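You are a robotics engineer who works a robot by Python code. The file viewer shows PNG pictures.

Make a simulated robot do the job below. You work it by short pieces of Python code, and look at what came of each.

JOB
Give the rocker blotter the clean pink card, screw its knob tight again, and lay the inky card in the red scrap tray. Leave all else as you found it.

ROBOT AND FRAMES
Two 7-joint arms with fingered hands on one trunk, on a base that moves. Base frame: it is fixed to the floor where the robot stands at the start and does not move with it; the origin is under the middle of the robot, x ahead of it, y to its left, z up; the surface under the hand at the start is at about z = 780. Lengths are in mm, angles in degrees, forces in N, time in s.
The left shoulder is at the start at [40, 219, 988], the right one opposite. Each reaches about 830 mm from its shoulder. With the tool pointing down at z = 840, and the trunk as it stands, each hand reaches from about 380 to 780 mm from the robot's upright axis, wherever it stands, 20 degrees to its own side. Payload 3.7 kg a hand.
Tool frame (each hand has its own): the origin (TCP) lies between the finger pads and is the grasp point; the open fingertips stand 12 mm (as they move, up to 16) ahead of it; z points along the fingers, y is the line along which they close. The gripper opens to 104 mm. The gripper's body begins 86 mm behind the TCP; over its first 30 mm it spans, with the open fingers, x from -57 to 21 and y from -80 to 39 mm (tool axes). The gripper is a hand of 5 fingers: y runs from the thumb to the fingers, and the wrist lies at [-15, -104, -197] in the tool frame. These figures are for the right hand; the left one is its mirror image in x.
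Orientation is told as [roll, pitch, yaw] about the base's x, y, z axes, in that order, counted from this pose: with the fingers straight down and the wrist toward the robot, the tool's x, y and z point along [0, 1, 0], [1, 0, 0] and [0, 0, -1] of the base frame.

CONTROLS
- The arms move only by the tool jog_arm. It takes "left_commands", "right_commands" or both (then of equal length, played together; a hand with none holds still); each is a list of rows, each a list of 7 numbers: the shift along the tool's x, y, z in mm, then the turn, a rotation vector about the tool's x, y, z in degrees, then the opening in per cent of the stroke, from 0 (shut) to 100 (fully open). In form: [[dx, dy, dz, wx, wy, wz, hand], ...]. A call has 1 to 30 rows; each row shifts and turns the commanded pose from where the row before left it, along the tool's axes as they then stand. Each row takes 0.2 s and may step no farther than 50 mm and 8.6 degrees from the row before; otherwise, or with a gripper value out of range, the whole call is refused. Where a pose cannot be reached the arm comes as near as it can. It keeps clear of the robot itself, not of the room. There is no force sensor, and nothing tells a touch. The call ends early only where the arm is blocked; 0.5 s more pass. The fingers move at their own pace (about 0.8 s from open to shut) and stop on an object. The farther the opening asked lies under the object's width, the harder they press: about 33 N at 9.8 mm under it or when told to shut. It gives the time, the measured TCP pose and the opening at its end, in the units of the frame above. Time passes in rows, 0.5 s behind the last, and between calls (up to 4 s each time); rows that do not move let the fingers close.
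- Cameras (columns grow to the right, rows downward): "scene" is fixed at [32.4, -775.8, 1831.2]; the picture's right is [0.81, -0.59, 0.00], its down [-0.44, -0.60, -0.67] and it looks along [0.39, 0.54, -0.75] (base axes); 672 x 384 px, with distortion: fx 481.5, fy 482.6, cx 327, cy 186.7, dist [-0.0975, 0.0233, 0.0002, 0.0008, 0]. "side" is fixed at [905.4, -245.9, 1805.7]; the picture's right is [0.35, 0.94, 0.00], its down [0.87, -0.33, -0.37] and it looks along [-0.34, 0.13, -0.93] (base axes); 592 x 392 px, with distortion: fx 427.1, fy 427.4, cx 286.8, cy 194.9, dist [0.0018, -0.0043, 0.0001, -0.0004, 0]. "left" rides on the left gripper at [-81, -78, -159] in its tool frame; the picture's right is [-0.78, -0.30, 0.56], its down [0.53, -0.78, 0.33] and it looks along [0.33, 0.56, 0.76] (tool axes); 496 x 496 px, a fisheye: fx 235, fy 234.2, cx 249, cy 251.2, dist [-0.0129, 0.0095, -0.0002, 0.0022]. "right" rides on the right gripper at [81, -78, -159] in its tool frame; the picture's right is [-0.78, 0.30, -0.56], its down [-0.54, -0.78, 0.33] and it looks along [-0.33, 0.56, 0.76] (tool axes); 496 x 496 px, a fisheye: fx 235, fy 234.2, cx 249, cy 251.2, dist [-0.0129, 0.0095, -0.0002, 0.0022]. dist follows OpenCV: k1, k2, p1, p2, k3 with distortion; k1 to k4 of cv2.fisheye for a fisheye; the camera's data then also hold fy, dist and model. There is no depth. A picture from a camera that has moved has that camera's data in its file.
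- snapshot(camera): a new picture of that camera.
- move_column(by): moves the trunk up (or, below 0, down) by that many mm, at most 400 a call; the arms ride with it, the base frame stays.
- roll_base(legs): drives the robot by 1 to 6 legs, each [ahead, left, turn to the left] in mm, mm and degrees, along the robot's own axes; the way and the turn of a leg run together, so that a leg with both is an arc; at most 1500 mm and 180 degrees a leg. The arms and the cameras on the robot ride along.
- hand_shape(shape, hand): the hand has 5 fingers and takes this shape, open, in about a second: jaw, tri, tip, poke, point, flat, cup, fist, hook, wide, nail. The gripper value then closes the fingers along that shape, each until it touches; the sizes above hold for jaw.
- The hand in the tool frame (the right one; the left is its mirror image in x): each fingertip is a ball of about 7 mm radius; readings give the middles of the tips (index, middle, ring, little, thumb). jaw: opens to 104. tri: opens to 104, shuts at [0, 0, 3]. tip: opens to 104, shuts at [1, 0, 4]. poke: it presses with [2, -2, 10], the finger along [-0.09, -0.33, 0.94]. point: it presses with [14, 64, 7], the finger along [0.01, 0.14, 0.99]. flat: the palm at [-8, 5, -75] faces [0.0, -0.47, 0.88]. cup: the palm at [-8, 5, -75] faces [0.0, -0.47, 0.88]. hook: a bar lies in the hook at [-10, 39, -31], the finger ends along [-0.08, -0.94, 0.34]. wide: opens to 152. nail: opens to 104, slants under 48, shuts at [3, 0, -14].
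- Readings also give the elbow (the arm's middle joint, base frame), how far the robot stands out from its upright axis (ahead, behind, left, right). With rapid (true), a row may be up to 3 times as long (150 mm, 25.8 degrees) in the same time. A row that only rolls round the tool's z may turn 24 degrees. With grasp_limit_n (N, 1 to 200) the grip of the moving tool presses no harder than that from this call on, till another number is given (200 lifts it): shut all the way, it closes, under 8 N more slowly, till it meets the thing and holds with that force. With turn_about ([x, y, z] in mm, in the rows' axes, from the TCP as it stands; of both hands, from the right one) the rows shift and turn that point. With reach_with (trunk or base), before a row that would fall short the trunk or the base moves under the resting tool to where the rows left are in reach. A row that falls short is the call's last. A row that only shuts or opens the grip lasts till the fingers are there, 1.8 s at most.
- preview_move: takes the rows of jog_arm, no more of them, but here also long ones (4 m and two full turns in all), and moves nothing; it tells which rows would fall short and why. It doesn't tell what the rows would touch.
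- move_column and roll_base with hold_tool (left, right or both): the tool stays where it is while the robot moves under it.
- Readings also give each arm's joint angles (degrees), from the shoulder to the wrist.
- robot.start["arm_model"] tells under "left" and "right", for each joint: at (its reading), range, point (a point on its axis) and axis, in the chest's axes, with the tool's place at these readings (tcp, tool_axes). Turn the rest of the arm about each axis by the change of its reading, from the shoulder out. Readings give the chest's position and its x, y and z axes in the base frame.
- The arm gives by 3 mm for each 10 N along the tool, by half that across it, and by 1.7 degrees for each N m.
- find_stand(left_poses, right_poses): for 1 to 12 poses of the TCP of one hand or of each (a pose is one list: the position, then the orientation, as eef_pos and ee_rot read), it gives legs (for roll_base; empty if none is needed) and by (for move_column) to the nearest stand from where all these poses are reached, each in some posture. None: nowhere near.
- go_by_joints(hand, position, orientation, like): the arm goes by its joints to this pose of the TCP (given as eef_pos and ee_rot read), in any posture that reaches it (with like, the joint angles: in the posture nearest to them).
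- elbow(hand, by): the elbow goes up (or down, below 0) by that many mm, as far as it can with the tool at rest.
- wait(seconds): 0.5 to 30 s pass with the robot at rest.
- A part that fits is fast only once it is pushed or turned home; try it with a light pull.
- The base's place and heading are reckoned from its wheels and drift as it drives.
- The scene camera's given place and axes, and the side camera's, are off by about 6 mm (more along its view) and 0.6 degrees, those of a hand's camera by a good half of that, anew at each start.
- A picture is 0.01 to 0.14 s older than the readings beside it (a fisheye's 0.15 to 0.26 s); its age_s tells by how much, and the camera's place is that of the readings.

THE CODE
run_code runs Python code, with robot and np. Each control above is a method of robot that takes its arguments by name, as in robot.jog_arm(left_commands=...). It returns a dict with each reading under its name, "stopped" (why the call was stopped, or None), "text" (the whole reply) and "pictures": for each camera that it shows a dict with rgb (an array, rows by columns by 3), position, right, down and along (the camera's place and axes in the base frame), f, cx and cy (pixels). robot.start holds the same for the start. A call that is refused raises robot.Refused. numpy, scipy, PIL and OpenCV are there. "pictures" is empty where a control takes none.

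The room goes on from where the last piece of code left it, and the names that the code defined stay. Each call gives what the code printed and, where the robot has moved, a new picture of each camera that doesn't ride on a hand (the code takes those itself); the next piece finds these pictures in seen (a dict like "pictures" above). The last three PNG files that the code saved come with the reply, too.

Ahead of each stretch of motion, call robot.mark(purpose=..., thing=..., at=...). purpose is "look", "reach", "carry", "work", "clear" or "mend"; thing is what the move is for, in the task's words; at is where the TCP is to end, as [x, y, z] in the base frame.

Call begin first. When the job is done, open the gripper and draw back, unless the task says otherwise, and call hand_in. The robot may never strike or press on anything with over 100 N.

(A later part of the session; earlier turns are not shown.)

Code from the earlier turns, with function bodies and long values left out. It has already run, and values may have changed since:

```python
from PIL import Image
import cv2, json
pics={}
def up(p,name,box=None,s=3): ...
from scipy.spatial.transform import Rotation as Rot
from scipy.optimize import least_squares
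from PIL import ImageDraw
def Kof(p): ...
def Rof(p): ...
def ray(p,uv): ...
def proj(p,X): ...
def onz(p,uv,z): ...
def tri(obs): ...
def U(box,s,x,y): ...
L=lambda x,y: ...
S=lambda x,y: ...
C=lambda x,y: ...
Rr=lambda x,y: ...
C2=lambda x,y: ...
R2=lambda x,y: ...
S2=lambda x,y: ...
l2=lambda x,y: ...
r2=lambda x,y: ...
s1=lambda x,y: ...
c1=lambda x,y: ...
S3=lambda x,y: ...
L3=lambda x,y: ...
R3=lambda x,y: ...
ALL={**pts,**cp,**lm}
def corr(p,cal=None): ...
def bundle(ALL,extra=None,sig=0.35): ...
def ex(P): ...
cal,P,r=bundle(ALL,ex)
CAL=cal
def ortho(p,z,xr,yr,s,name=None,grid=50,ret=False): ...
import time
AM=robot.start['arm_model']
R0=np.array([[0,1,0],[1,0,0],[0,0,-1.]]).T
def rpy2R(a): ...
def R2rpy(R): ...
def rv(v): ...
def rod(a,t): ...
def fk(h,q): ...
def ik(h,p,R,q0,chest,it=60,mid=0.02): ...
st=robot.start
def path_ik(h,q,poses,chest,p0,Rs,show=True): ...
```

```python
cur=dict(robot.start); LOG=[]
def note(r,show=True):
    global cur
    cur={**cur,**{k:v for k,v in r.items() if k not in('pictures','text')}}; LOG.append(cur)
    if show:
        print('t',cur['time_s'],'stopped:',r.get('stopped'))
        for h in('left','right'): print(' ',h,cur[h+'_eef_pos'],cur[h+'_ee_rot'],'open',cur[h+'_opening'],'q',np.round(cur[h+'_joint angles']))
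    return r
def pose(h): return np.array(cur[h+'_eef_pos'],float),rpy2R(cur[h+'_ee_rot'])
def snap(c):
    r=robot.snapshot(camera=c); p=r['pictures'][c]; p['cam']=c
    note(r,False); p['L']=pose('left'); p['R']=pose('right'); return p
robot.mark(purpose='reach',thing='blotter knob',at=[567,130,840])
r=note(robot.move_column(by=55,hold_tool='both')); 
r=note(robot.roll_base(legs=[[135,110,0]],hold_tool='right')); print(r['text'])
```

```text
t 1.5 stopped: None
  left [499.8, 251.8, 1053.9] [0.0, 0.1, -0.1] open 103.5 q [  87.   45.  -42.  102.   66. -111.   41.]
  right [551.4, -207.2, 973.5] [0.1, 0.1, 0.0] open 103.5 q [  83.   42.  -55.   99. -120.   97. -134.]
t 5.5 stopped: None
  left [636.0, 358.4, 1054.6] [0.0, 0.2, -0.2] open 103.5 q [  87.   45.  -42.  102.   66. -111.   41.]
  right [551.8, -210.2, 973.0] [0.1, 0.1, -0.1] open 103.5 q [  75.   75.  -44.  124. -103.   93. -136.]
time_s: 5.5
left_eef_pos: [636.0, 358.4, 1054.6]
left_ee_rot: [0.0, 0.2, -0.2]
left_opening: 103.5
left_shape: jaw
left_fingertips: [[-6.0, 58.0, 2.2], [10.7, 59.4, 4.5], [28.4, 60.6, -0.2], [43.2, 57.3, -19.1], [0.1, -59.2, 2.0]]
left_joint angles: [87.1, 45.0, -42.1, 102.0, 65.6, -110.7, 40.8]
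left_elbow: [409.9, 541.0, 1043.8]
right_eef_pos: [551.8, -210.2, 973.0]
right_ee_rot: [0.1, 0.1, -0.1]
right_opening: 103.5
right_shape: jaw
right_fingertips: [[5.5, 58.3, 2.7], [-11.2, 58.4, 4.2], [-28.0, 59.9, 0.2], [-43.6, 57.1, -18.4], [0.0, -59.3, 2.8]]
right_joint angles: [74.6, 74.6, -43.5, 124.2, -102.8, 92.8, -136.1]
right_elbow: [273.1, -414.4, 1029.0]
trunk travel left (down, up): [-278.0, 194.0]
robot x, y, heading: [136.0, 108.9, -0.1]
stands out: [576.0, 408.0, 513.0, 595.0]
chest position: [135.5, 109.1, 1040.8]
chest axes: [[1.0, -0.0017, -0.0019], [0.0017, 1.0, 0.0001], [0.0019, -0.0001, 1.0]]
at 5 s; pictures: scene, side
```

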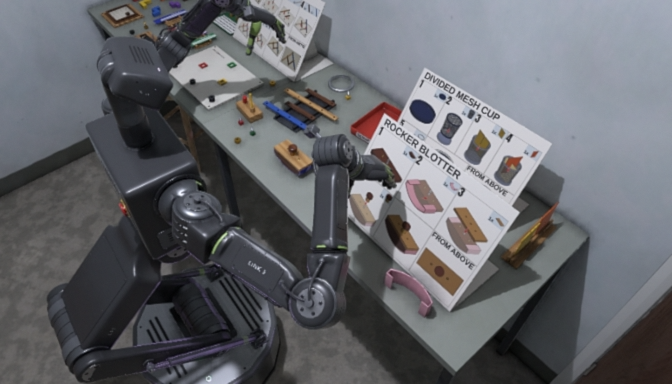

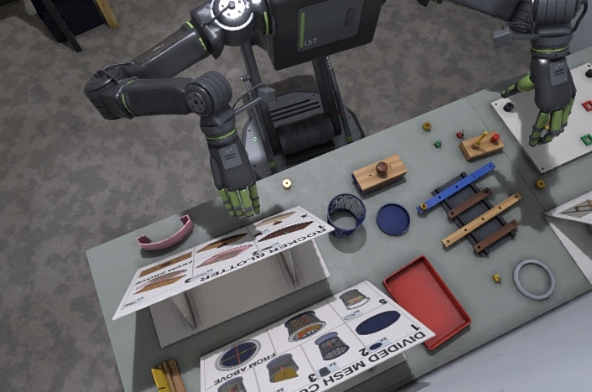

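```python
from scipy.interpolate import PchipInterpolator
CMD={h:[*pose(h),100.] for h in('left','right')}
def pct(mm,full=104.): return float(np.clip(mm/full*100,0,100))
def dense(start,keys,m=60):
    # keys: list of (p,R,g); smooth positions, piecewise slerp of rotations
    K=[start]+[(np.array(p,float),R,g) for p,R,g in keys]
    ws=[Rot.from_matrix(a[1].T@b[1]).as_rotvec() for a,b in zip(K,K[1:])]
    d=[max(np.linalg.norm(b[0]-a[0])/45,np.degrees(np.linalg.norm(w))/8.3,1e-3) for a,b,w in zip(K,K[1:],ws)]
    T=np.r_[0,np.cumsum(d)]; f=PchipInterpolator(T,np.array([k[0] for k in K]))
    def at(t):
        i=min(np.searchsorted(T,t,side='right')-1,len(d)-1); s=(t-T[i])/d[i]
        return f(t),K[i][1]@Rot.from_rotvec(ws[i]*s).as_matrix(),K[i][2]+(K[i+1][2]-K[i][2])*s
    return at,T[-1]
def mkrows(start,keys,n=None,vmax=45,ease=True):
    at,T=dense(start,keys); N=n or max(1,int(np.ceil(T)))
    while True:
        s=np.linspace(0,1,N+1)
        if ease and N>=4:
            v=np.ones(N); v[0]=.6; v[-1]=.5; s=np.r_[0,np.cumsum(v)]/v.sum()
        Q=[at(t*T) for t in s]; rows=[]
        for a,b in zip(Q,Q[1:]):
            rows.append([*(a[1].T@(b[0]-a[0])),*np.degrees(Rot.from_matrix(a[1].T@b[1]).as_rotvec()),float(np.clip(b[2],0,100))])
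        A=np.array(rows)
        if np.linalg.norm(A[:,:3],axis=1).max()<=vmax and np.linalg.norm(A[:,3:6],axis=1).max()<=8.55: return [[float(x) for x in r] for r in rows]
        N+=1
def apply_rows(h,rows):
    p,R,g=CMD[h]
    for r in rows: p=p+R@np.array(r[:3]); R=R@rv(r[3:6]); g=r[6]
    CMD[h]=[p,R,g]
def plan(left=None,right=None,n=None,vmax=45,ease=True):
    ks={h:k for h,k in(('left',left),('right',right)) if k}
    N=n or 0
    for _ in range(3):
        rows={h:mkrows(CMD[h],k,N or None,vmax,ease) for h,k in ks.items()}; N=max(len(r) for r in rows.values())
    return rows
def run(rows,show=True,**kw):
    N=len(next(iter(rows.values())))
    for i in range(0,N,30):
        r=robot.jog_arm(**{h+'_commands':v[i:i+30] for h,v in rows.items()},**kw)
        for h,v in rows.items(): apply_rows(h,v[i:i+30])
        note(r,show and (i+30>=N or bool(r['stopped'])))
        if r['stopped']: print(r['text'][:600]); break
    if show:
        for h in rows:
            p,R=pose(h); print('  err',h,(p-CMD[h][0]).round(1),np.degrees(Rot.from_matrix(R@CMD[h][1].T).as_rotvec()).round(1))
    return r
def prev(rows):
    r=robot.preview_move(**{h+'_commands':v[:30] for h,v in rows.items()}); print(len(next(iter(rows.values()))),'rows:',r['text'][:900])
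r=note(robot.hand_shape(shape='tri',hand='left')); print(cur['left_fingertips'])
rowsA=plan(left=[([600,230,970],rpy2R([0,0,-85]),80),([567,130,895],rpy2R([0,0,-170]),pct(60))])
prev(rowsA)
pl1=snap('left'); pr1=snap('right')
up(pl1,'a.png',None,2)
```

```text
t 6.3 stopped: None
  left [634.5, 357.8, 1054.9] [0.0, 0.2, -0.2] open 102.0 q [  87.   45.  -42.  102.   66. -111.   41.]
  right [550.1, -210.7, 973.6] [0.1, 0.1, -0.1] open 103.5 q [  75.   74.  -44.  124. -103.   93. -136.]
[[-7.6, 58.4, 2.2], [8.7, 58.8, 5.0], [24.7, -7.1, -52.4], [36.8, -9.1, -55.9], [0.1, -59.2, 2.0]]
21 rows: every row is in reach
left fingertips at the last pose, as now bent (base frame): [[506.0, 128.0, 893.0], [508.0, 111.0, 892.0], [576.0, 106.0, 950.0], [579.0, 96.0, 953.0], [622.0, 140.0, 895.0]]
at 6 s; pictures: scene, side, a.png
```

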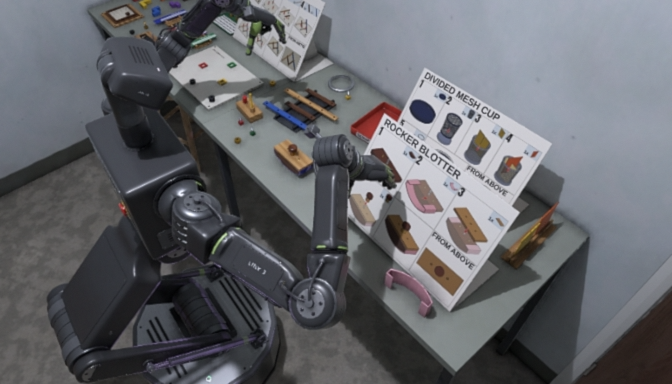

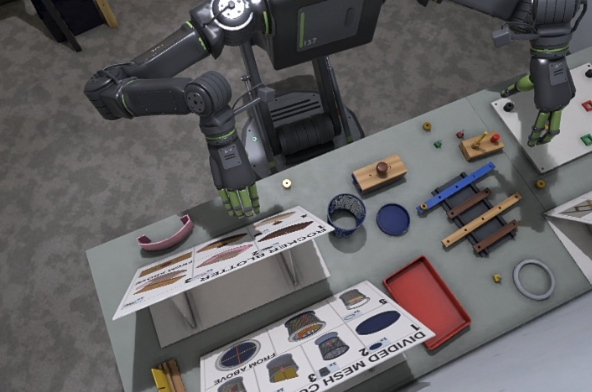

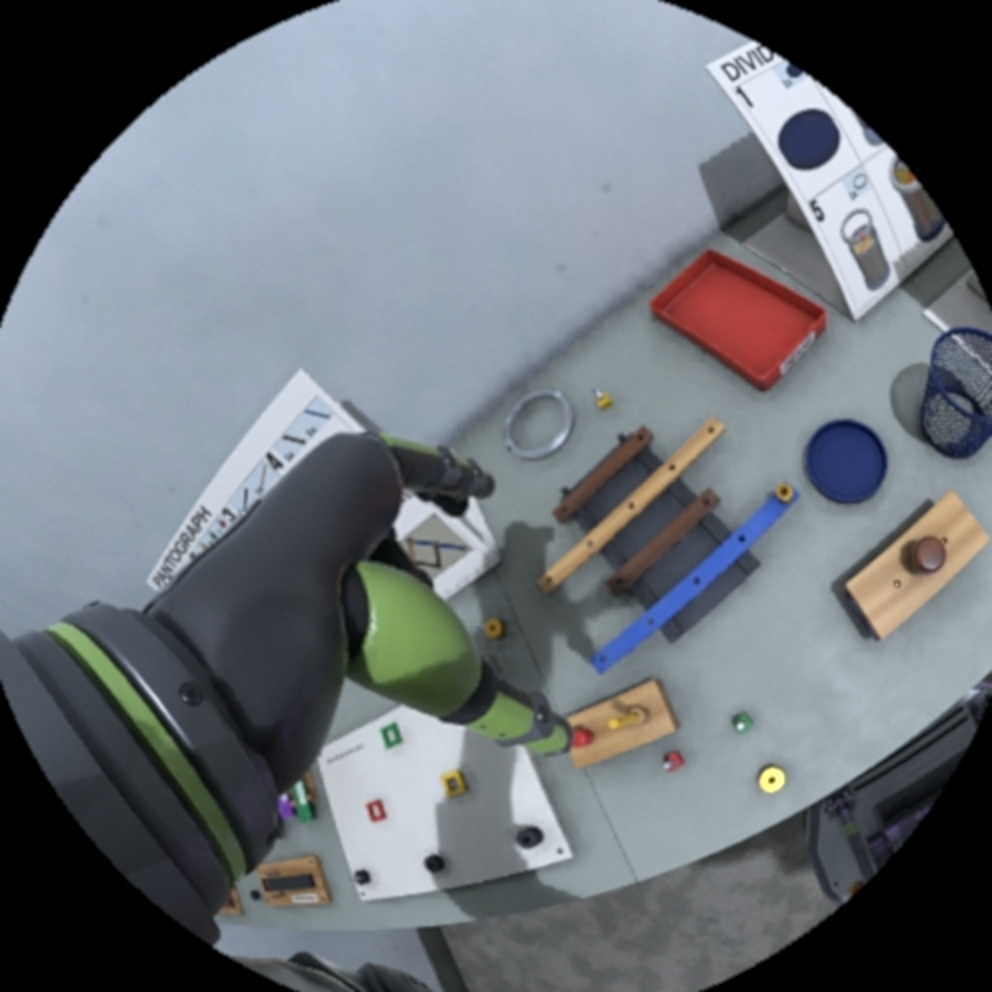

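```python
r=note(robot.hand_shape(shape='tri',hand='right'),False); print(cur['right_fingertips'])
for h in('left','right'):
    ps=np.array([l[h+'_eef_pos'] for l in LOG[1:]]); CMD[h][0]=np.unique(ps,axis=0).mean(0); print(np.unique(ps,axis=0))
rowsA=plan(left=[([600,230,970],rpy2R([0,0,-85]),80),([567,130,895],rpy2R([0,0,-170]),pct(60))],
           right=[([525,-80,950],rpy2R([20,0,3]),90),([525,15,905],rpy2R([42,0,5]),pct(80))])
prev(rowsA)
robot.mark(purpose='reach',thing='blotter knob',at=[567,130,895])
r=run(rowsA)
pl2=snap('left'); pr2=snap('right')
up(pl2,'a.png',None,2); up(pr2,'b.png',None,2)
```

```text
[[8.3, 57.4, 3.4], [-9.0, 59.1, 3.5], [-26.2, -6.4, -52.1], [-35.6, -8.9, -55.7], [0.0, -59.3, 2.8]]
[[ 634.5  357.8 1054.9]
 [ 636.   358.4 1054.6]]
[[ 550.1 -210.7  973.6]
 [ 551.8 -210.2  973. ]]
21 rows: every row is in reach
left fingertips at the last pose, as now bent (base frame): [[507.0, 128.0, 893.0], [509.0, 111.0, 892.0], [576.0, 107.0, 951.0], [579.0, 96.0, 958.0], [624.0, 140.0, 894.0]]
right fingertips at the last pose, as now bent (base frame): [[581.0, 29.0, 909.0], [583.0, 17.0, 896.0], [522.0, -40.0, 928.0], [521.0, -49.0, 923.0], [465.0, 12.0, 904.0]]
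t 12.7 stopped: None
  left [564.0, 129.0, 895.5] [0.2, 0.0, -170.1] open 61.5 q [  95.   11.  -88.   66.  129. -108. -107.]
  right [525.4, 14.5, 905.3] [41.9, 0.2, 4.9] open 81.8 q [  53.   62.  -47.  138. -115.   58.  -99.]
  err left [-3.  -1.   0.5] [-0.2 -0.  -0.1]
  err right [ 0.4 -0.5  0.3] [-0.1  0.2 -0.1]
at 13 s; pictures: scene, side, a.png, b.png
```

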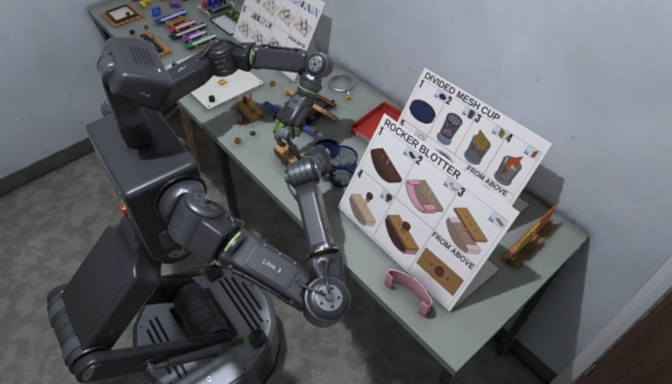

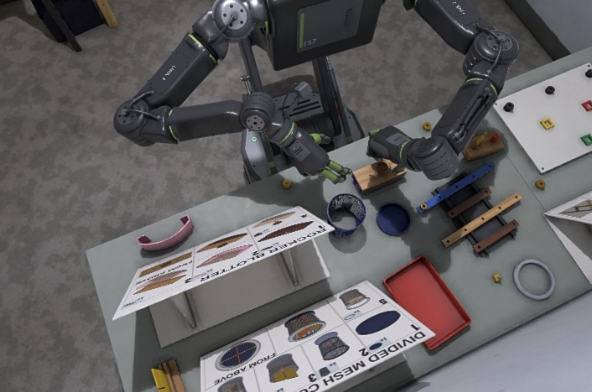

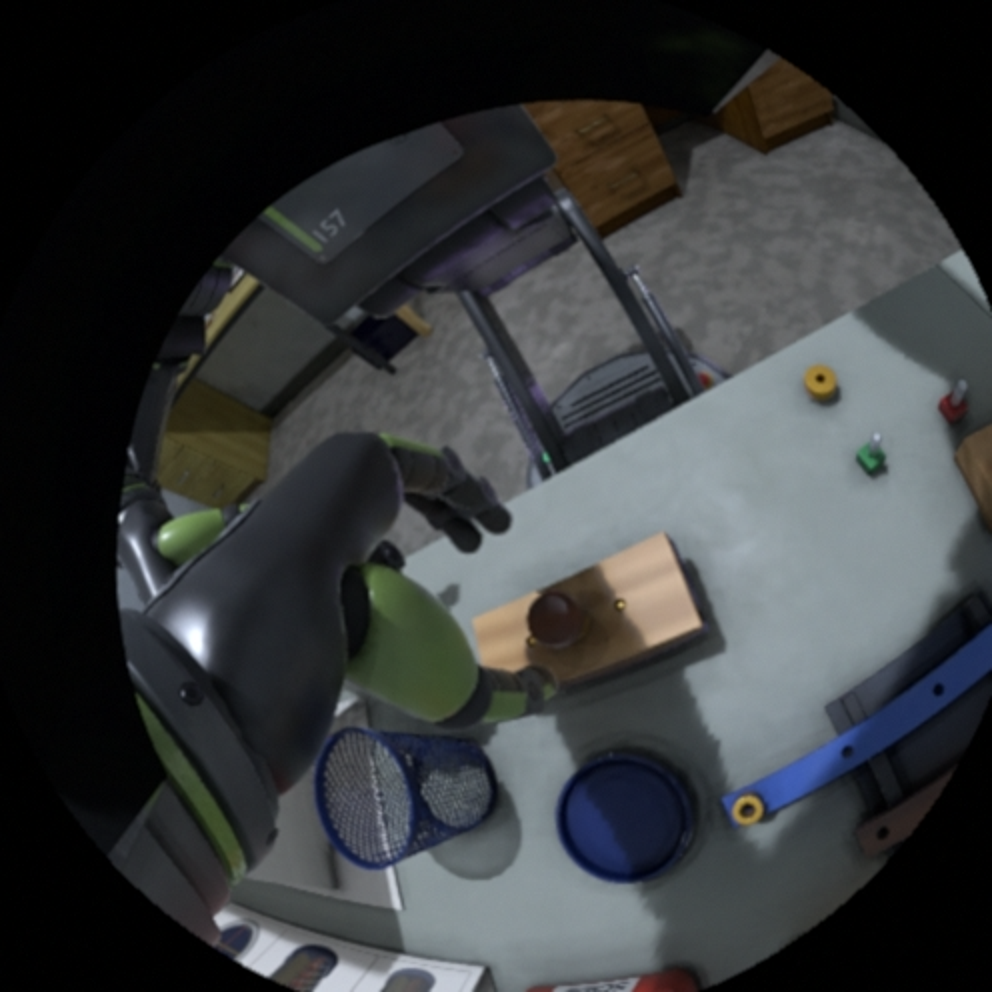

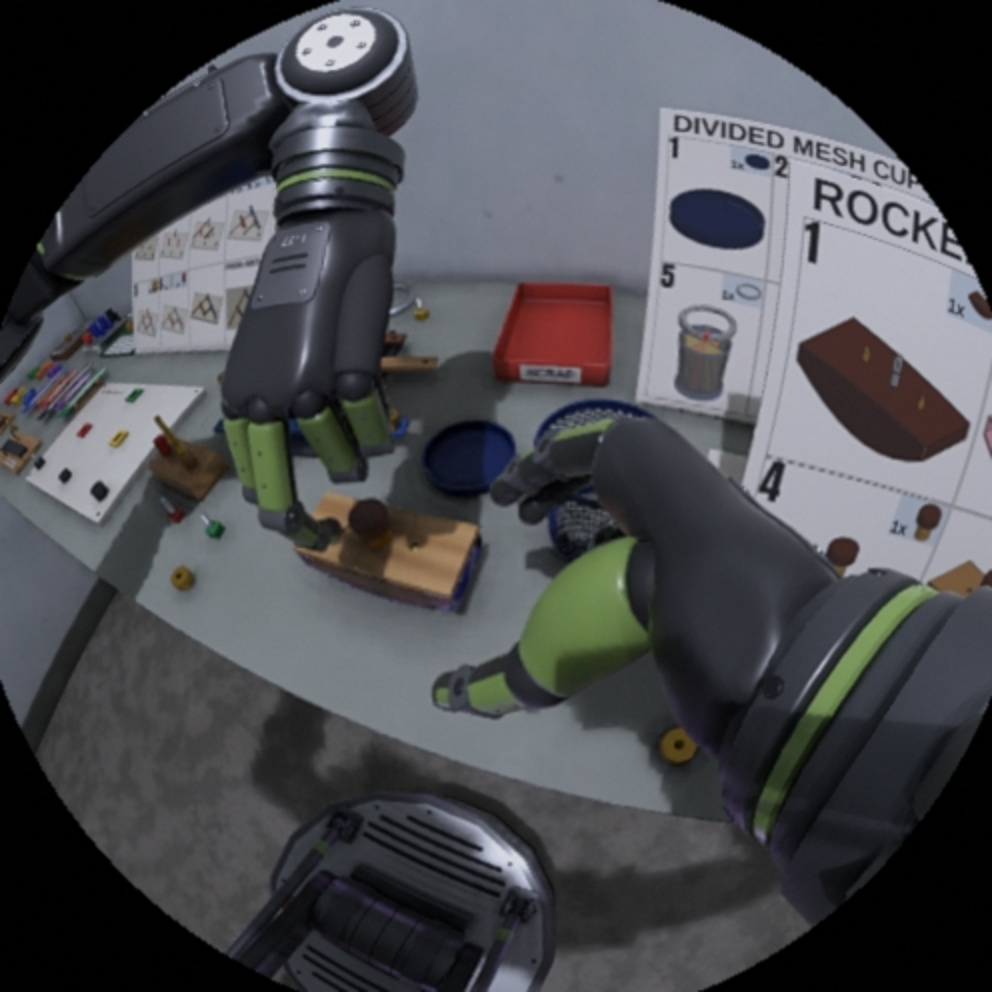

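```python
up(pl2,'a.png',(225,250,375,370),8); up(pr2,'b.png',(135,230,255,320),10)
for p,h in((pl2,'L'),(pr2,'R'),(pl1,'L'),(pr1,'R')):
    t,R=p[h]; print(h,(R.T@(p['position']-t)).round(2),np.round(Rof(p)@R,4).tolist())
print(cur['left_fingertips'],cur['right_fingertips'],cur['robot x, y, heading'],cur['chest position'])
```

```text
L [ -81.1  -77.8 -158.6] [[-0.7763, -0.2944, 0.5576], [0.5339, -0.7774, 0.3327], [0.3354, 0.5559, 0.7605]]
R [  82.2  -79.5 -157.6] [[-0.7772, 0.2934, -0.5568], [-0.5334, -0.7767, 0.3351], [-0.3342, 0.5573, 0.7601]]
L [ -82.9  -81.5 -158.4] [[-0.776, -0.2957, 0.557], [0.5347, -0.7768, 0.3326], [0.3343, 0.556, 0.761]]
R [  81.   -77.8 -157.6] [[-0.7755, 0.297, -0.5572], [-0.5354, -0.777, 0.3311], [-0.3346, 0.5551, 0.7614]]
[[-8.6, 36.4, 5.0], [9.2, 36.5, 3.6], [24.1, -7.1, -55.1], [37.3, -7.5, -61.8], [-1.0, -37.8, 3.0]] [[9.5, 46.8, 3.4], [-9.6, 46.8, 3.7], [-24.6, -7.1, -56.3], [-35.4, -8.0, -62.2], [0.1, -48.0, 2.2]] [135.8, 108.7, -0.1] [135.4, 107.4, 1038.3]
at 13 s; pictures: a.png, b.png
```

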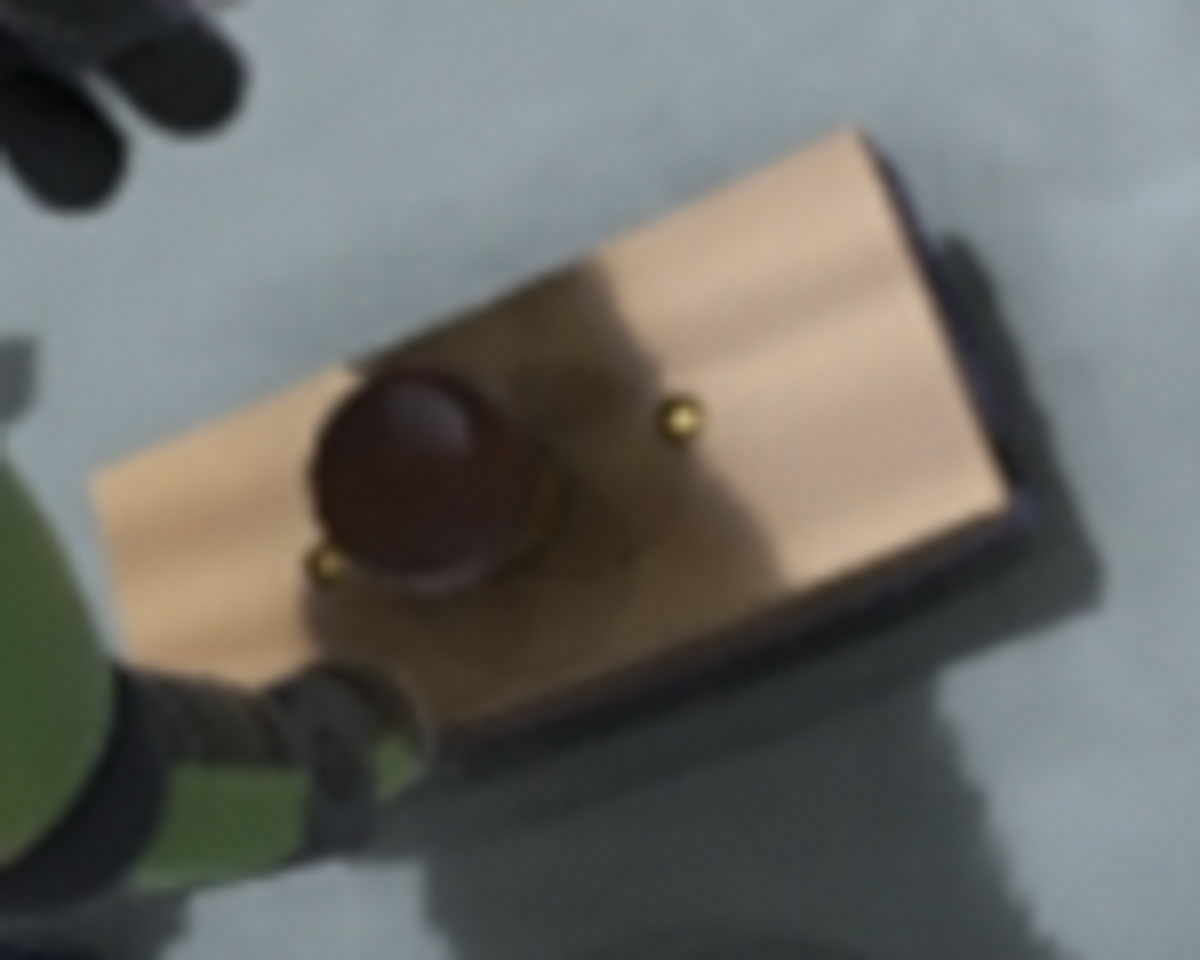

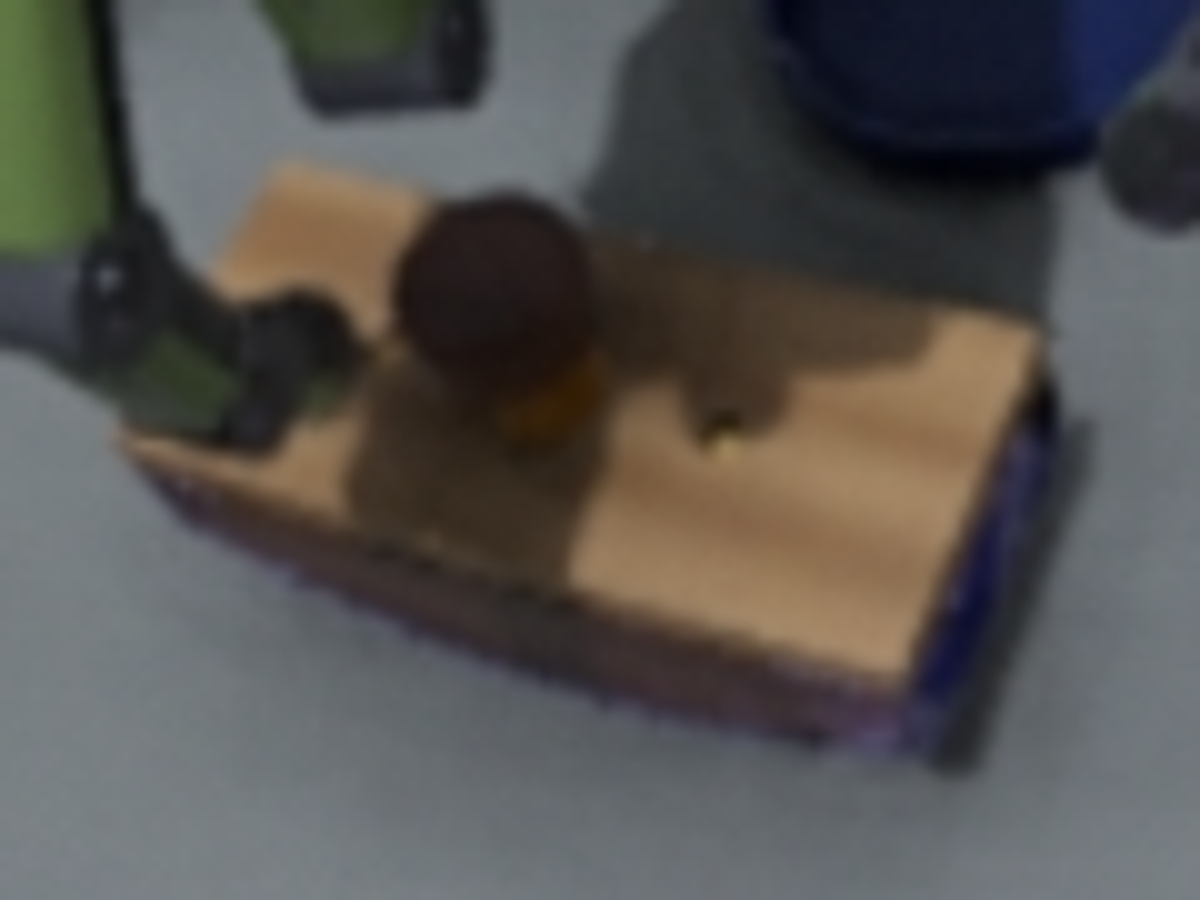

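```python
MOUNT={'left':(np.array([-81.,-78,-159]),None),'right':(np.array([81.,-78,-159]),None)}
def orth(R): u,s,vt=np.linalg.svd(R); return u@vt
Ms=[Rof(p)@p[h][1]@np.diag([1 if h=='L' else -1,1,1]) for p,h in((pl2,'L'),(pr2,'R'),(pl1,'L'),(pr1,'R'))]
Ms=[M*np.array([[1],[1],[1]]) if i%2==0 else M*np.array([[-1],[1],[1]]) for i,M in enumerate(Ms)]
ML=orth(np.mean(Ms,0)); MR=np.diag([-1,1,1])@ML@np.diag([-1,1,1]); print(ML.round(4).tolist(),np.linalg.det(ML),np.linalg.det(MR))
MOUNT={'left':(np.array([-81.,-78,-159]),ML),'right':(np.array([81.,-78,-159]),MR)}
A=lambda x,y:(corr(pl2),U((225,250),8,x,y)); B=lambda x,y:(corr(pr2),U((135,230),10,x,y))
q={'near-right':[A(90,480),B(908,678)],'far-left':[A(1008,500),B(284,160)],'near-left':[A(857,123),B(112,436)],'pinR':[A(324,566),B(722,436)],'knob':[A(425,480),B(498,292)]}
for k,o in q.items(): print(k,*tri(o),P.get(k))
for k,a in dict(nr=(90,480),fl=(1008,500),nl=(857,123),pinL=(680,420),pinR=(324,566)).items(): print('L',k,onz(*A(*a),818))
for k,a in dict(nr=(908,678),fl=(284,160),nl=(112,436),fr=(1038,330),pinR=(722,436)).items(): print('R',k,onz(*B(*a),818))
```

```text
[[-0.7762, -0.2951, 0.5571], [0.5343, -0.777, 0.3329], [0.3346, 0.5561, 0.7608]] 1.0000000000000002 1.0000000000000002
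near-right [544.6  62.4 825.2] [ 0.4 -1.   0.8 -0.6] [544.5  64.1 816.4]
far-left [588.8 191.5 825.9] [ 0.2 -0.6  1.  -0.5] [588.2 196.8 818.2]
near-left [536.2 187.8 826.6] [ 0.2 -0.7  1.  -0.4] [535.7 191.7 817.4]
pinR [568.3 100.1 826.5] [ 0.5 -1.2  1.2 -0.8] [569.2 102.5 818.5]
knob [567.1 127.4 848.2] [ 0.3 -0.9  1.1 -0.7] None
L nr [543.2  56.6 818. ]
L fl [588.2 190.1 818. ]
L nl [533.6 186.1 818. ]
L pinL [563.5 151.3 818. ]
L pinR [567.4  94.7 818. ]
R nr [546.3  65.8 818. ]
R fl [591.9 199.7 818. ]
R nl [538.1 196.7 818. ]
R fr [600.1  71.4 818. ]
R pinR [570.5 105.7 818. ]
at 13 s; pictures: none, as the robot has not moved
```

```python
def gray(p): return cv2.cvtColor(np.asarray(p['rgb']).astype(np.uint8),cv2.COLOR_RGB2GRAY).astype(np.float32)
def planeimg(p,o,e1,e2,w,h,s,col=False):
    a,b=np.meshgrid(np.arange(0,w,1/s),np.arange(0,h,1/s)); X=o+a.reshape(-1,1)*e1+b.reshape(-1,1)*e2
    uv=proj(corr(p),X).astype(np.float32)
    return cv2.remap(np.asarray(p['rgb']).astype(np.uint8) if col else gray(p),uv[:,0].reshape(a.shape),uv[:,1].reshape(a.shape),cv2.INTER_CUBIC)
un=lambda v:np.array(v,float)/np.linalg.norm(v)
sc1=snap('scene'); sd1=snap('side')
VIEWS={'sc0':pics['scene'],'sd0':pics['side'],'l0':pics['left'],'r0':pics['right'],'sc1':sc1,'sd1':sd1,'l1':pl1,'r1':pr1,'l2':pl2,'r2':pr2}
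e1=un(P['board tr']-P['board tl']); e2=un(P['board bl']-P['board tl']); e2=un(e2-e1*(e1@e2))
f2=un(P['board2 bl']-P['board2 tl']); f2=un(f2-e1*(e1@f2))
PL={'b1':(P['board tl']-10*e1-10*e2,e1,e2,440,320),'b2':(P['board2 tl']-10*e1-10*f2,e1,f2,440,320),
'bars':(np.array([850,470,798.]),np.array([0,-1.,0]),np.array([-1.,0,0]),290,230),
'plate':(np.array([620,220,818.]),np.array([0,-1.,0]),np.array([-1.,0,0]),180,110),
'white':(np.array([730,850,784.]),np.array([0,-1.,0]),np.array([-1.,0,0]),350,300),
'nut1':(np.array([534,-68,788.]),np.array([0,-1.,0]),np.array([-1.,0,0]),60,60),
'nut2':(np.array([510,350,788.]),np.array([0,-1.,0]),np.array([-1.,0,0]),60,60)}
def sheet(keys,name,s=.6):
    rows=[]
    for k in keys:
        o,a,b,w,h=PL[k]; ss=250/w
        ims=[planeimg(VIEWS[v],o,a,b,w,h,ss,True)[:,:250] for v in VIEWS]
        rows+=[np.hstack(ims[:5]),np.hstack(ims[5:])]
    Image.fromarray(np.vstack(rows)).save(name)
sheet(['b1','b2','bars'],'a.png'); sheet(['plate','white'],'b.png'); sheet(['nut1','nut2'],'c.png')
```

```text
at 13 s; pictures: a.png, b.png, c.png
```

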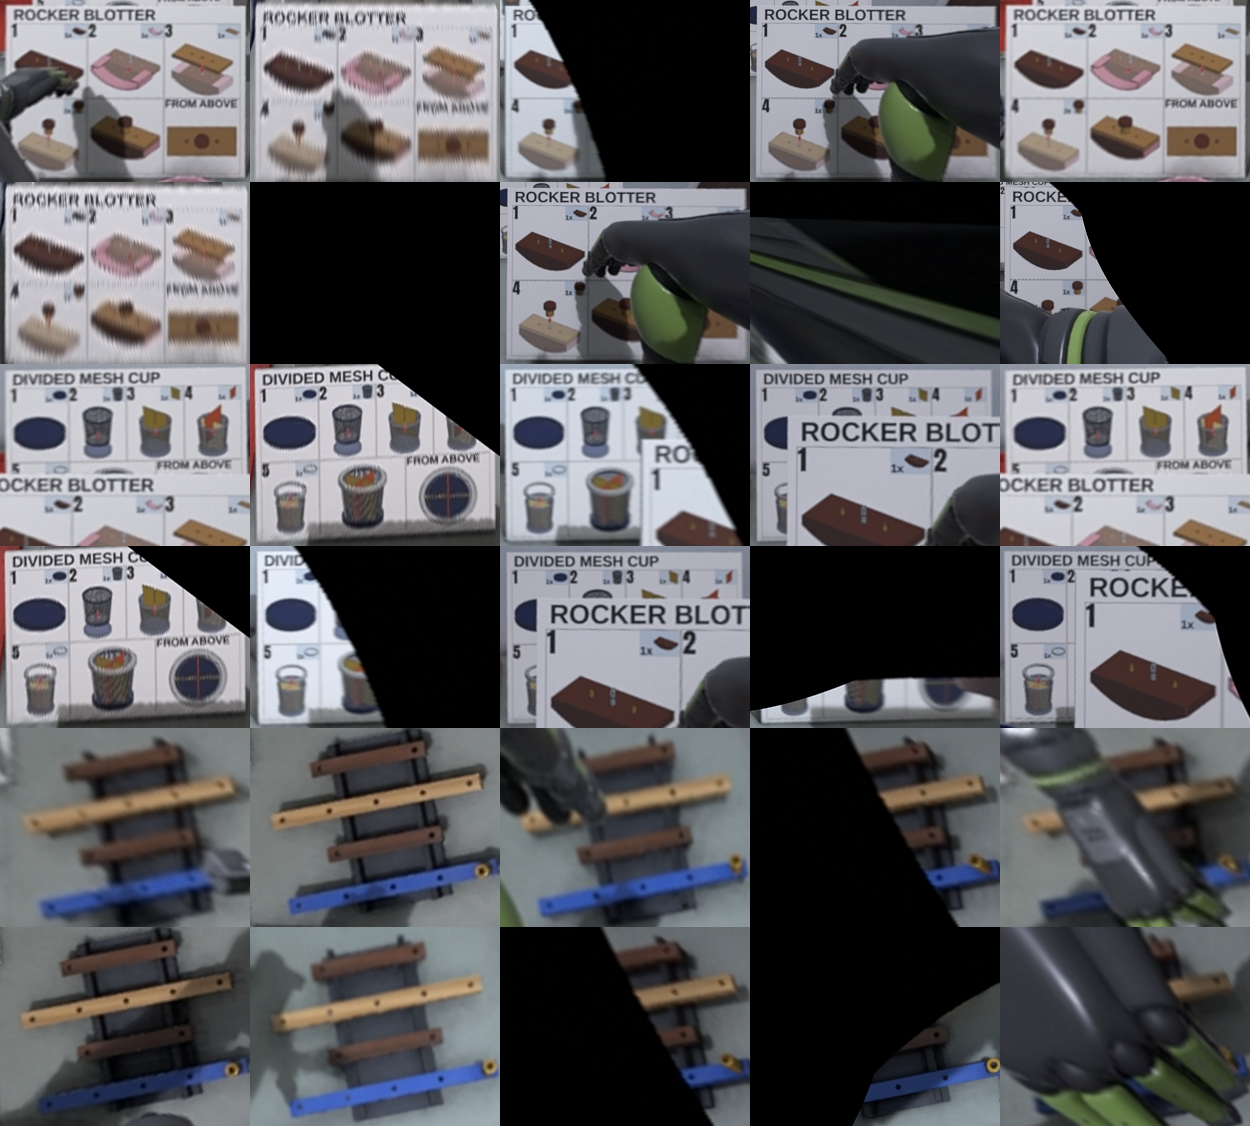

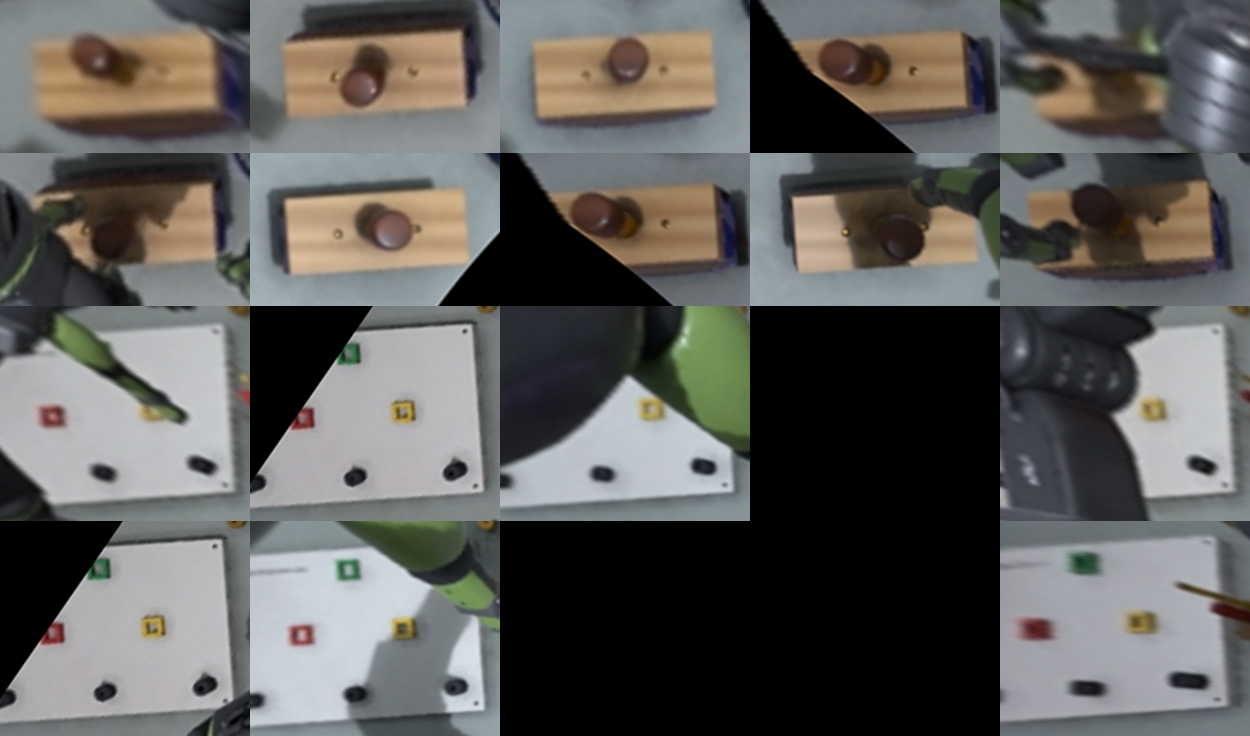

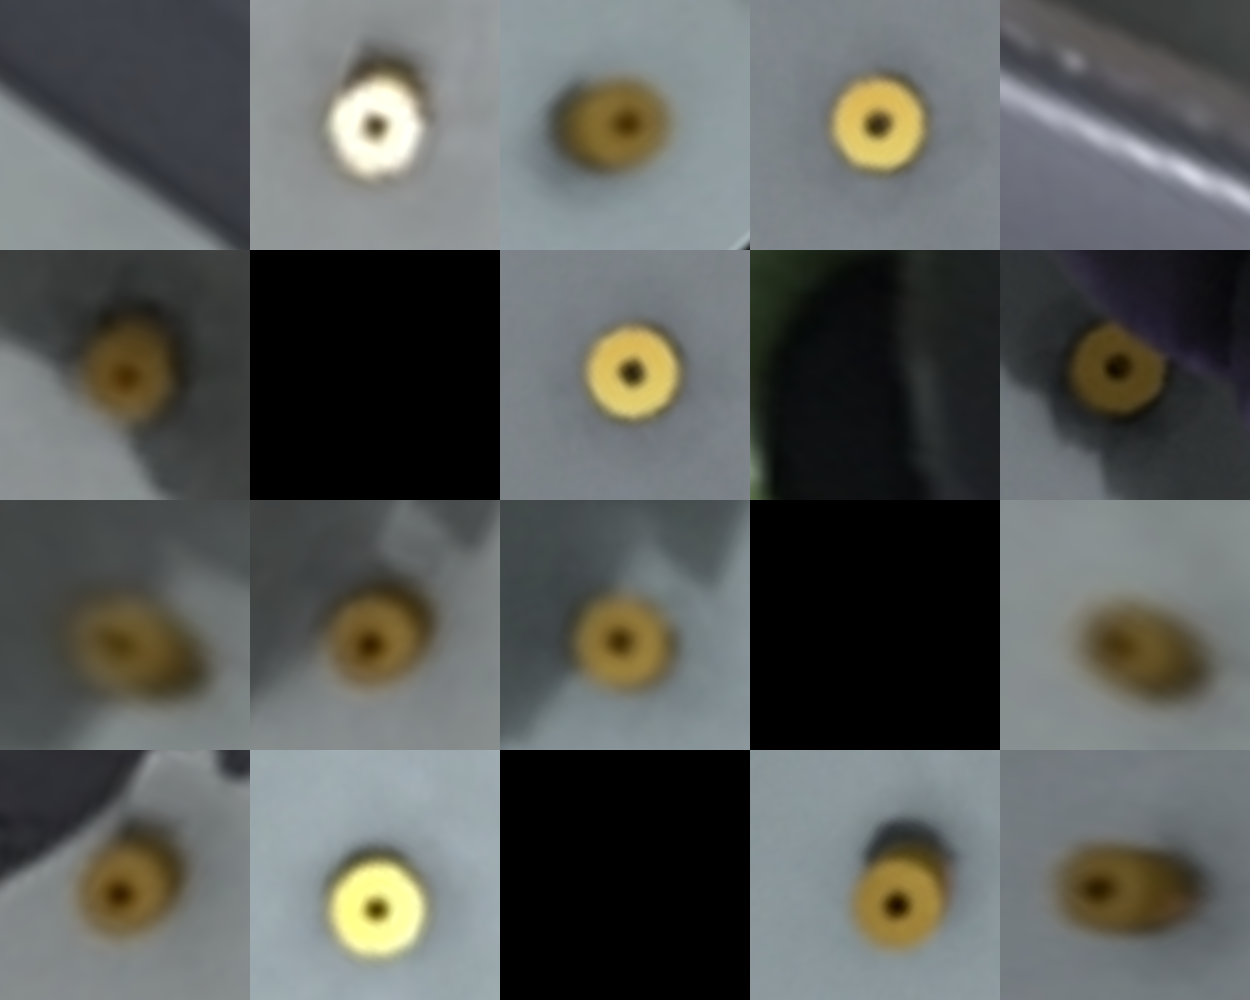

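```python
def match_plane(k,ref,views,s=1.,win=16,srch=12,nf=60,thr=.88,seeds=None,blur=1.5):
    o,a,b,w,h=PL[k]
    ims={v:cv2.GaussianBlur(planeimg(VIEWS[v],o,a,b,w,h,s),(0,0),blur*s) for v in set(views+[ref])}
    R_=ims[ref]; W=int(win*s); Sr=int(srch*s)
    F=seeds if seeds is not None else cv2.goodFeaturesToTrack(R_,nf,.03,18*s,blockSize=int(9*s)|1).reshape(-1,2)
    out={}
    for j,(x,y) in enumerate(np.round(F).astype(int)):
        if min(x,y)<W+Sr or x>=R_.shape[1]-W-Sr or y>=R_.shape[0]-W-Sr: continue
        T=R_[y-W:y+W+1,x-W:x+W+1]
        if T.min()<2: continue
        obs=[]
        for v in set(views+[ref]):
            I=ims[v][y-W-Sr:y+W+Sr+1,x-W-Sr:x+W+Sr+1]; c=cv2.matchTemplate(I,T,cv2.TM_CCOEFF_NORMED)
            iy,ix=np.unravel_index(c.argmax(),c.shape)
            if c.max()<thr or min(ix,iy)==0 or max(ix,iy)==2*Sr: continue
            g=np.array([c[iy,ix+1]-c[iy,ix-1],c[iy+1,ix]-c[iy-1,ix]])/2
            hxy=(c[iy+1,ix+1]+c[iy-1,ix-1]-c[iy+1,ix-1]-c[iy-1,ix+1])/4
            H=np.array([[c[iy,ix+1]+c[iy,ix-1]-2*c[iy,ix],hxy],[hxy,c[iy+1,ix]+c[iy-1,ix]-2*c[iy,ix]]])
            ev=np.linalg.eigvalsh(-H)
            if ev[0]<.06*ev[1]: continue
            d=-np.linalg.solve(H,g)
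            X=o+a*(x+ix-Sr+d[0])/s+b*(y+iy-Sr+d[1])/s
            obs.append((v,proj(corr(VIEWS[v]),X)[0]))
        if len(obs)>=3: out[f'{k}_{ref}_{j}']=obs
    return out
OB={}
OB.update(match_plane('b1','sc1',['sd1','l0','r0','r1','r2'],win=18,srch=8,blur=2))
OB.update(match_plane('b1','r0',['sc1','l0','r1','r2'],win=14,srch=8,blur=2,nf=30))
OB.update(match_plane('b2','sd1',['sc1','l0','l1','r0','r1','r2'],win=18,srch=10,blur=2.5,nf=70))
PL['bars']=(np.array([880,500,798.]),)+PL['bars'][1:3]+(350,290)
OB.update(match_plane('bars','l1',['sc0','sd0','l0','l2','r0','r1','r2'],s=2,win=9,srch=9,blur=1.2,nf=50))
OB.update(match_plane('white','l1',['sc0','sd0','l0','r2'],s=2,win=12,srch=9,blur=1.2,nf=20,thr=.85))
# nut holes as darkest spots
def darkspot(v,X,r=7):
    o=np.array([X[0]+r,X[1]+r,X[2]]); a=np.array([0,-1.,0]); b=np.array([-1.,0,0]); I=cv2.GaussianBlur(planeimg(VIEWS[v],o,a,b,2*r,2*r,10),(0,0),10)
    I=cv2.Laplacian(cv2.GaussianBlur(I,(0,0),12),cv2.CV_32F); I[:25]=I[-25:]=0; I[:,:25]=I[:,-25:]=0
    iy,ix=np.unravel_index(I.argmax(),I.shape); return v,proj(corr(VIEWS[v]),o+a*ix/10+b*iy/10)[0]
OB['nut1']=[darkspot(v,[504,-98,788]) for v in['sd0','l0','r0','r1','r2']]
OB['nut2']=[darkspot(v,[475,321,788],9) for v in['sc1','sd0','l0','l1','l2','r2']]
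key={id(p):k for k,p in VIEWS.items()}
for n,o in ALL.items():
    if n not in('knobtop','nut','pinL','pinR'): OB['m_'+n]=[(key[id(p)],uv) for p,uv in o]
for n,v,uv in[('near-right','l2',(90,480)),('far-left','l2',(1008,500)),('near-left','l2',(857,123))]: OB['m_'+n].append((v,A(*uv)[1]))
for n,v,uv in[('near-right','r2',(908,678)),('far-left','r2',(284,160)),('near-left','r2',(112,436)),('far-right','r2',(1038,330))]: OB['m_'+n].append((v,B(*uv)[1]))
from collections import Counter
print(len(OB),Counter(v for o in OB.values() for v,_ in o))
from scipy.sparse import lil_matrix
def posed(p,cal,pn=None,odo=None):
    q=dict(p)
    if pn is not None:
        q['position']=np.array(p['position'])+pn[:3]; R=Rof(p)@rv(pn[3:]).T; q['right'],q['down'],q['along']=R
    if odo is not None:
        Rz=rv([0,0,odo[2]]); c=np.array([136,109,0.]); q['position']=c+Rz@(q['position']-c)+[odo[0],odo[1],0]; q['right'],q['down'],q['along']=Rof(q)@Rz.T
    return corr(q,cal)
def BA(OB,sp=1.0,sr=.12):
    cams=list(CAL); hv=[v for v in VIEWS if v[0] in'lr']; names=list(OB); n0=24+3+6*len(hv)
    X0=np.r_[np.concatenate([CAL[c] for c in cams]),np.zeros(3+6*len(hv)),np.concatenate([tri([(corr(VIEWS[v]),uv) for v,uv in OB[n]])[0] for n in names])]
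    by={v:([i for i,n in enumerate(names) for w,_ in OB[n] if w==v],np.array([uv for n in names for w,uv in OB[n] if w==v]),np.array([.5 if n[0]=='m' else .25 for n in names for w,uv in OB[n] if w==v])) for v in VIEWS}
    def unpack(x):
        cal={c:x[6*i:6*i+6] for i,c in enumerate(cams)}; odo=x[24:27]; pn={v:x[27+6*i:33+6*i] for i,v in enumerate(hv)}
        return cal,odo,pn,x[n0:].reshape(-1,3)
    def f(x):
        cal,odo,pn,X=unpack(x); r=[]
        for c in cams: r.append(cal[c]/((1 if c in('scene','side') else .55)*np.array([3.5,3.5,6,.35,.35,.35])))
        r.append(odo/[4,4,.3])
        for v in hv: r.append(pn[v]/[sp,sp,sp,sr,sr,sr])
        for v,(idx,uv,sg) in by.items():
            if len(idx):
                e=((proj(posed(VIEWS[v],cal,pn.get(v),odo if v in hv and v[1]!='0' else None),X[idx])-uv)/sg[:,None]).ravel()
                r.append(np.sign(e)*np.sqrt(4*np.log1p(e*e/4)))
        return np.concatenate(r)
    r=least_squares(f,X0,x_scale='jac',max_nfev=40)
    cal,odo,pn,X=unpack(r.x); cov=np.linalg.inv(r.jac.T@r.jac)
    return cal,odo,pn,dict(zip(names,X)),r,np.sqrt(np.diag(cov))[:27]
t0=time.time(); cal,odo,pn,PX,r,sd=BA(OB); print(time.time()-t0,np.sqrt(np.mean(r.fun**2)))
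np.set_printoptions(precision=2)
for c in cal: print(c,cal[c])
print('odo',odo); print(pn); print(sd)
np.set_printoptions(precision=1)
for n in PX:
    if n[0] in'mn': print(n,PX[n])
```

```text
110 Counter({'l0': 74, 'r0': 67, 'sc1': 50, 'sd1': 45, 'sd0': 45, 'r1': 42, 'l1': 36, 'r2': 35, 'sc0': 25, 'l2': 8})
29.91232442855835 0.6011294213116544
scene [-3.15  1.92  1.71 -0.47 -0.23 -0.22]
side [0.01 1.63 2.67 0.06 0.17 0.57]
left [-1.25 -4.21 -0.09  0.03 -0.39  0.1 ]
right [-0.4   1.61 -4.59 -0.04 -0.1   0.04]
odo [ 0.43  0.03 -0.02]
{'l0': array([-0.14,  0.23,  1.03, -0.12,  0.09,  0.  ]), 'r0': array([ 0.28, -0.28, -0.87,  0.02, -0.09,  0.01]), 'l1': array([ 1.02, -0.2 , -0.98,  0.03, -0.03,  0.  ]), 'r1': array([-0.27,  0.65,  0.28,  0.03, -0.04,  0.04]), 'l2': array([-0.17,  0.36,  0.52,  0.05, -0.  , -0.02]), 'r2': array([-0.55, -0.8 ,  0.28, -0.09,  0.1 ,  0.04])}
[2.1  2.13 3.58 0.09 0.09 0.11 1.7  1.84 2.56 0.1  0.09 0.11 0.95 0.91 1.3  0.1  0.11 0.11 0.96 1.07 1.21 0.1  0.1  0.1  0.97 1.14 0.09]
nut1 [503.  -99.  794.6]
nut2 [474.7 316.9 794.7]
m_near-right [543.3  61.4 823. ]
m_far-right [596.6  66.5 823.5]
m_far-left [588.  193.4 823.5]
m_near-left [534.6 189.3 824.1]
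m_tabL_end [ 517.2 -375.8  834.8]
m_tabL_cor [ 514.5 -356.7  834.1]
m_arcL [ 528.9 -354.7  834.1]
m_arcR [ 545.4 -480.7  833.9]
m_tabR_cor [ 531.5 -482.1  834.2]
m_tabR_end [ 528.2 -464.1  833.6]
m_tabR_end_bot [ 527.5 -465.1  781.5]
m_board bl [569.3 -91.  786.8]
m_board tl [ 718.8  -83.8 1044.3]
m_board br [ 587.8 -508.8  784.8]
m_board tr [ 738.4 -502.3 1044.3]
m_board2 bl [799.6  -5.3 786. ]
m_board2 tl [ 950.9    4.8 1044. ]
m_tray nl [793.9 137.1 809.6]
m_tray nr [818.6  26.3 806.9]
m_tray fl [967.4 171.9 807.6]
m_tray fr [988.   58.  807.8]
m_h1 [784.2 212.5 803.2]
m_h2 [773.  266.6 803.5]
m_h3 [762.1 320.2 803.9]
m_h4 [821.7 275.7 803.8]
m_h5 [723.8 256.4 803.5]
m_h6 [674.8 246.7 804.4]
m_h7 [685.3 192.1 817.9]
m_h8 [740.1 427.6 804.2]
at 13 s; pictures: none, as the robot has not moved
```

```python
CAL=cal
def toolcam(h,p=None,T=None):
    # camera (calibrated) in the tool frame, or in base given tool pose T
    p=p or (pl2 if h=='left' else pr2); q=dict(p); o,M=MOUNT[h]
    if T is not None: o=T[0]+T[1]@o; M=M@T[1].T
    q['position']=o; q['right'],q['down'],q['along']=M
    return corr(q)
def draw(p,cam,box,s,name,lines=(),balls=(),gam=1.):
    a=np.asarray(p['rgb']).astype(np.float32)
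    a=(255*(a/255)**gam).astype(np.uint8)
    im=Image.fromarray(a).crop(box); im=im.resize((im.width*s,im.height*s),Image.BICUBIC); d=ImageDraw.Draw(im,'RGBA')
    T=lambda X:[tuple(x) for x in (proj(cam,X)-box[:2]+.5)*s-.5]
    for ln in lines:
        col=(0,255,255,170)
        if isinstance(ln,tuple): ln,col=ln
        d.line(T(ln),fill=col)
    for c,r in balls:
        c=np.array(c,float); n=un(c-cam['position']); a1=un(np.cross(n,[.1,.2,1])); a2=np.cross(n,a1); t=np.linspace(0,2*np.pi,40)[:,None]
        d.line(T(c+r*(np.cos(t)*a1+np.sin(t)*a2)),fill=(255,0,0,200))
    if name: im.save(name)
    return im
draw(pl2,toolcam('left'),(190,220,310,380),7,'a.png',balls=[(c,7) for c in [[-8.6,36.5,4],[9.2,36.5,4],[0,-37.8,3]]],gam=.6)
draw(pr2,toolcam('right'),(200,210,320,380),7,'b.png',balls=[(c,7) for c in [[9,46.8,3.5],[-9,46.8,3.7],[0,-48,2.5]]],gam=.6)
A=lambda x,y:(posed(pl2,CAL,pn['l2'],odo),U((225,250),8,x,y)); B=lambda x,y:(posed(pr2,CAL,pn['r2'],odo),U((135,230),10,x,y))
print('knob',tri([A(425,480),B(498,292)]))
```

```text
knob (array([566.2, 127.7, 846.6]), array([ 0. , -0.1,  0.1, -0.1]))
at 13 s; pictures: a.png, b.png
```

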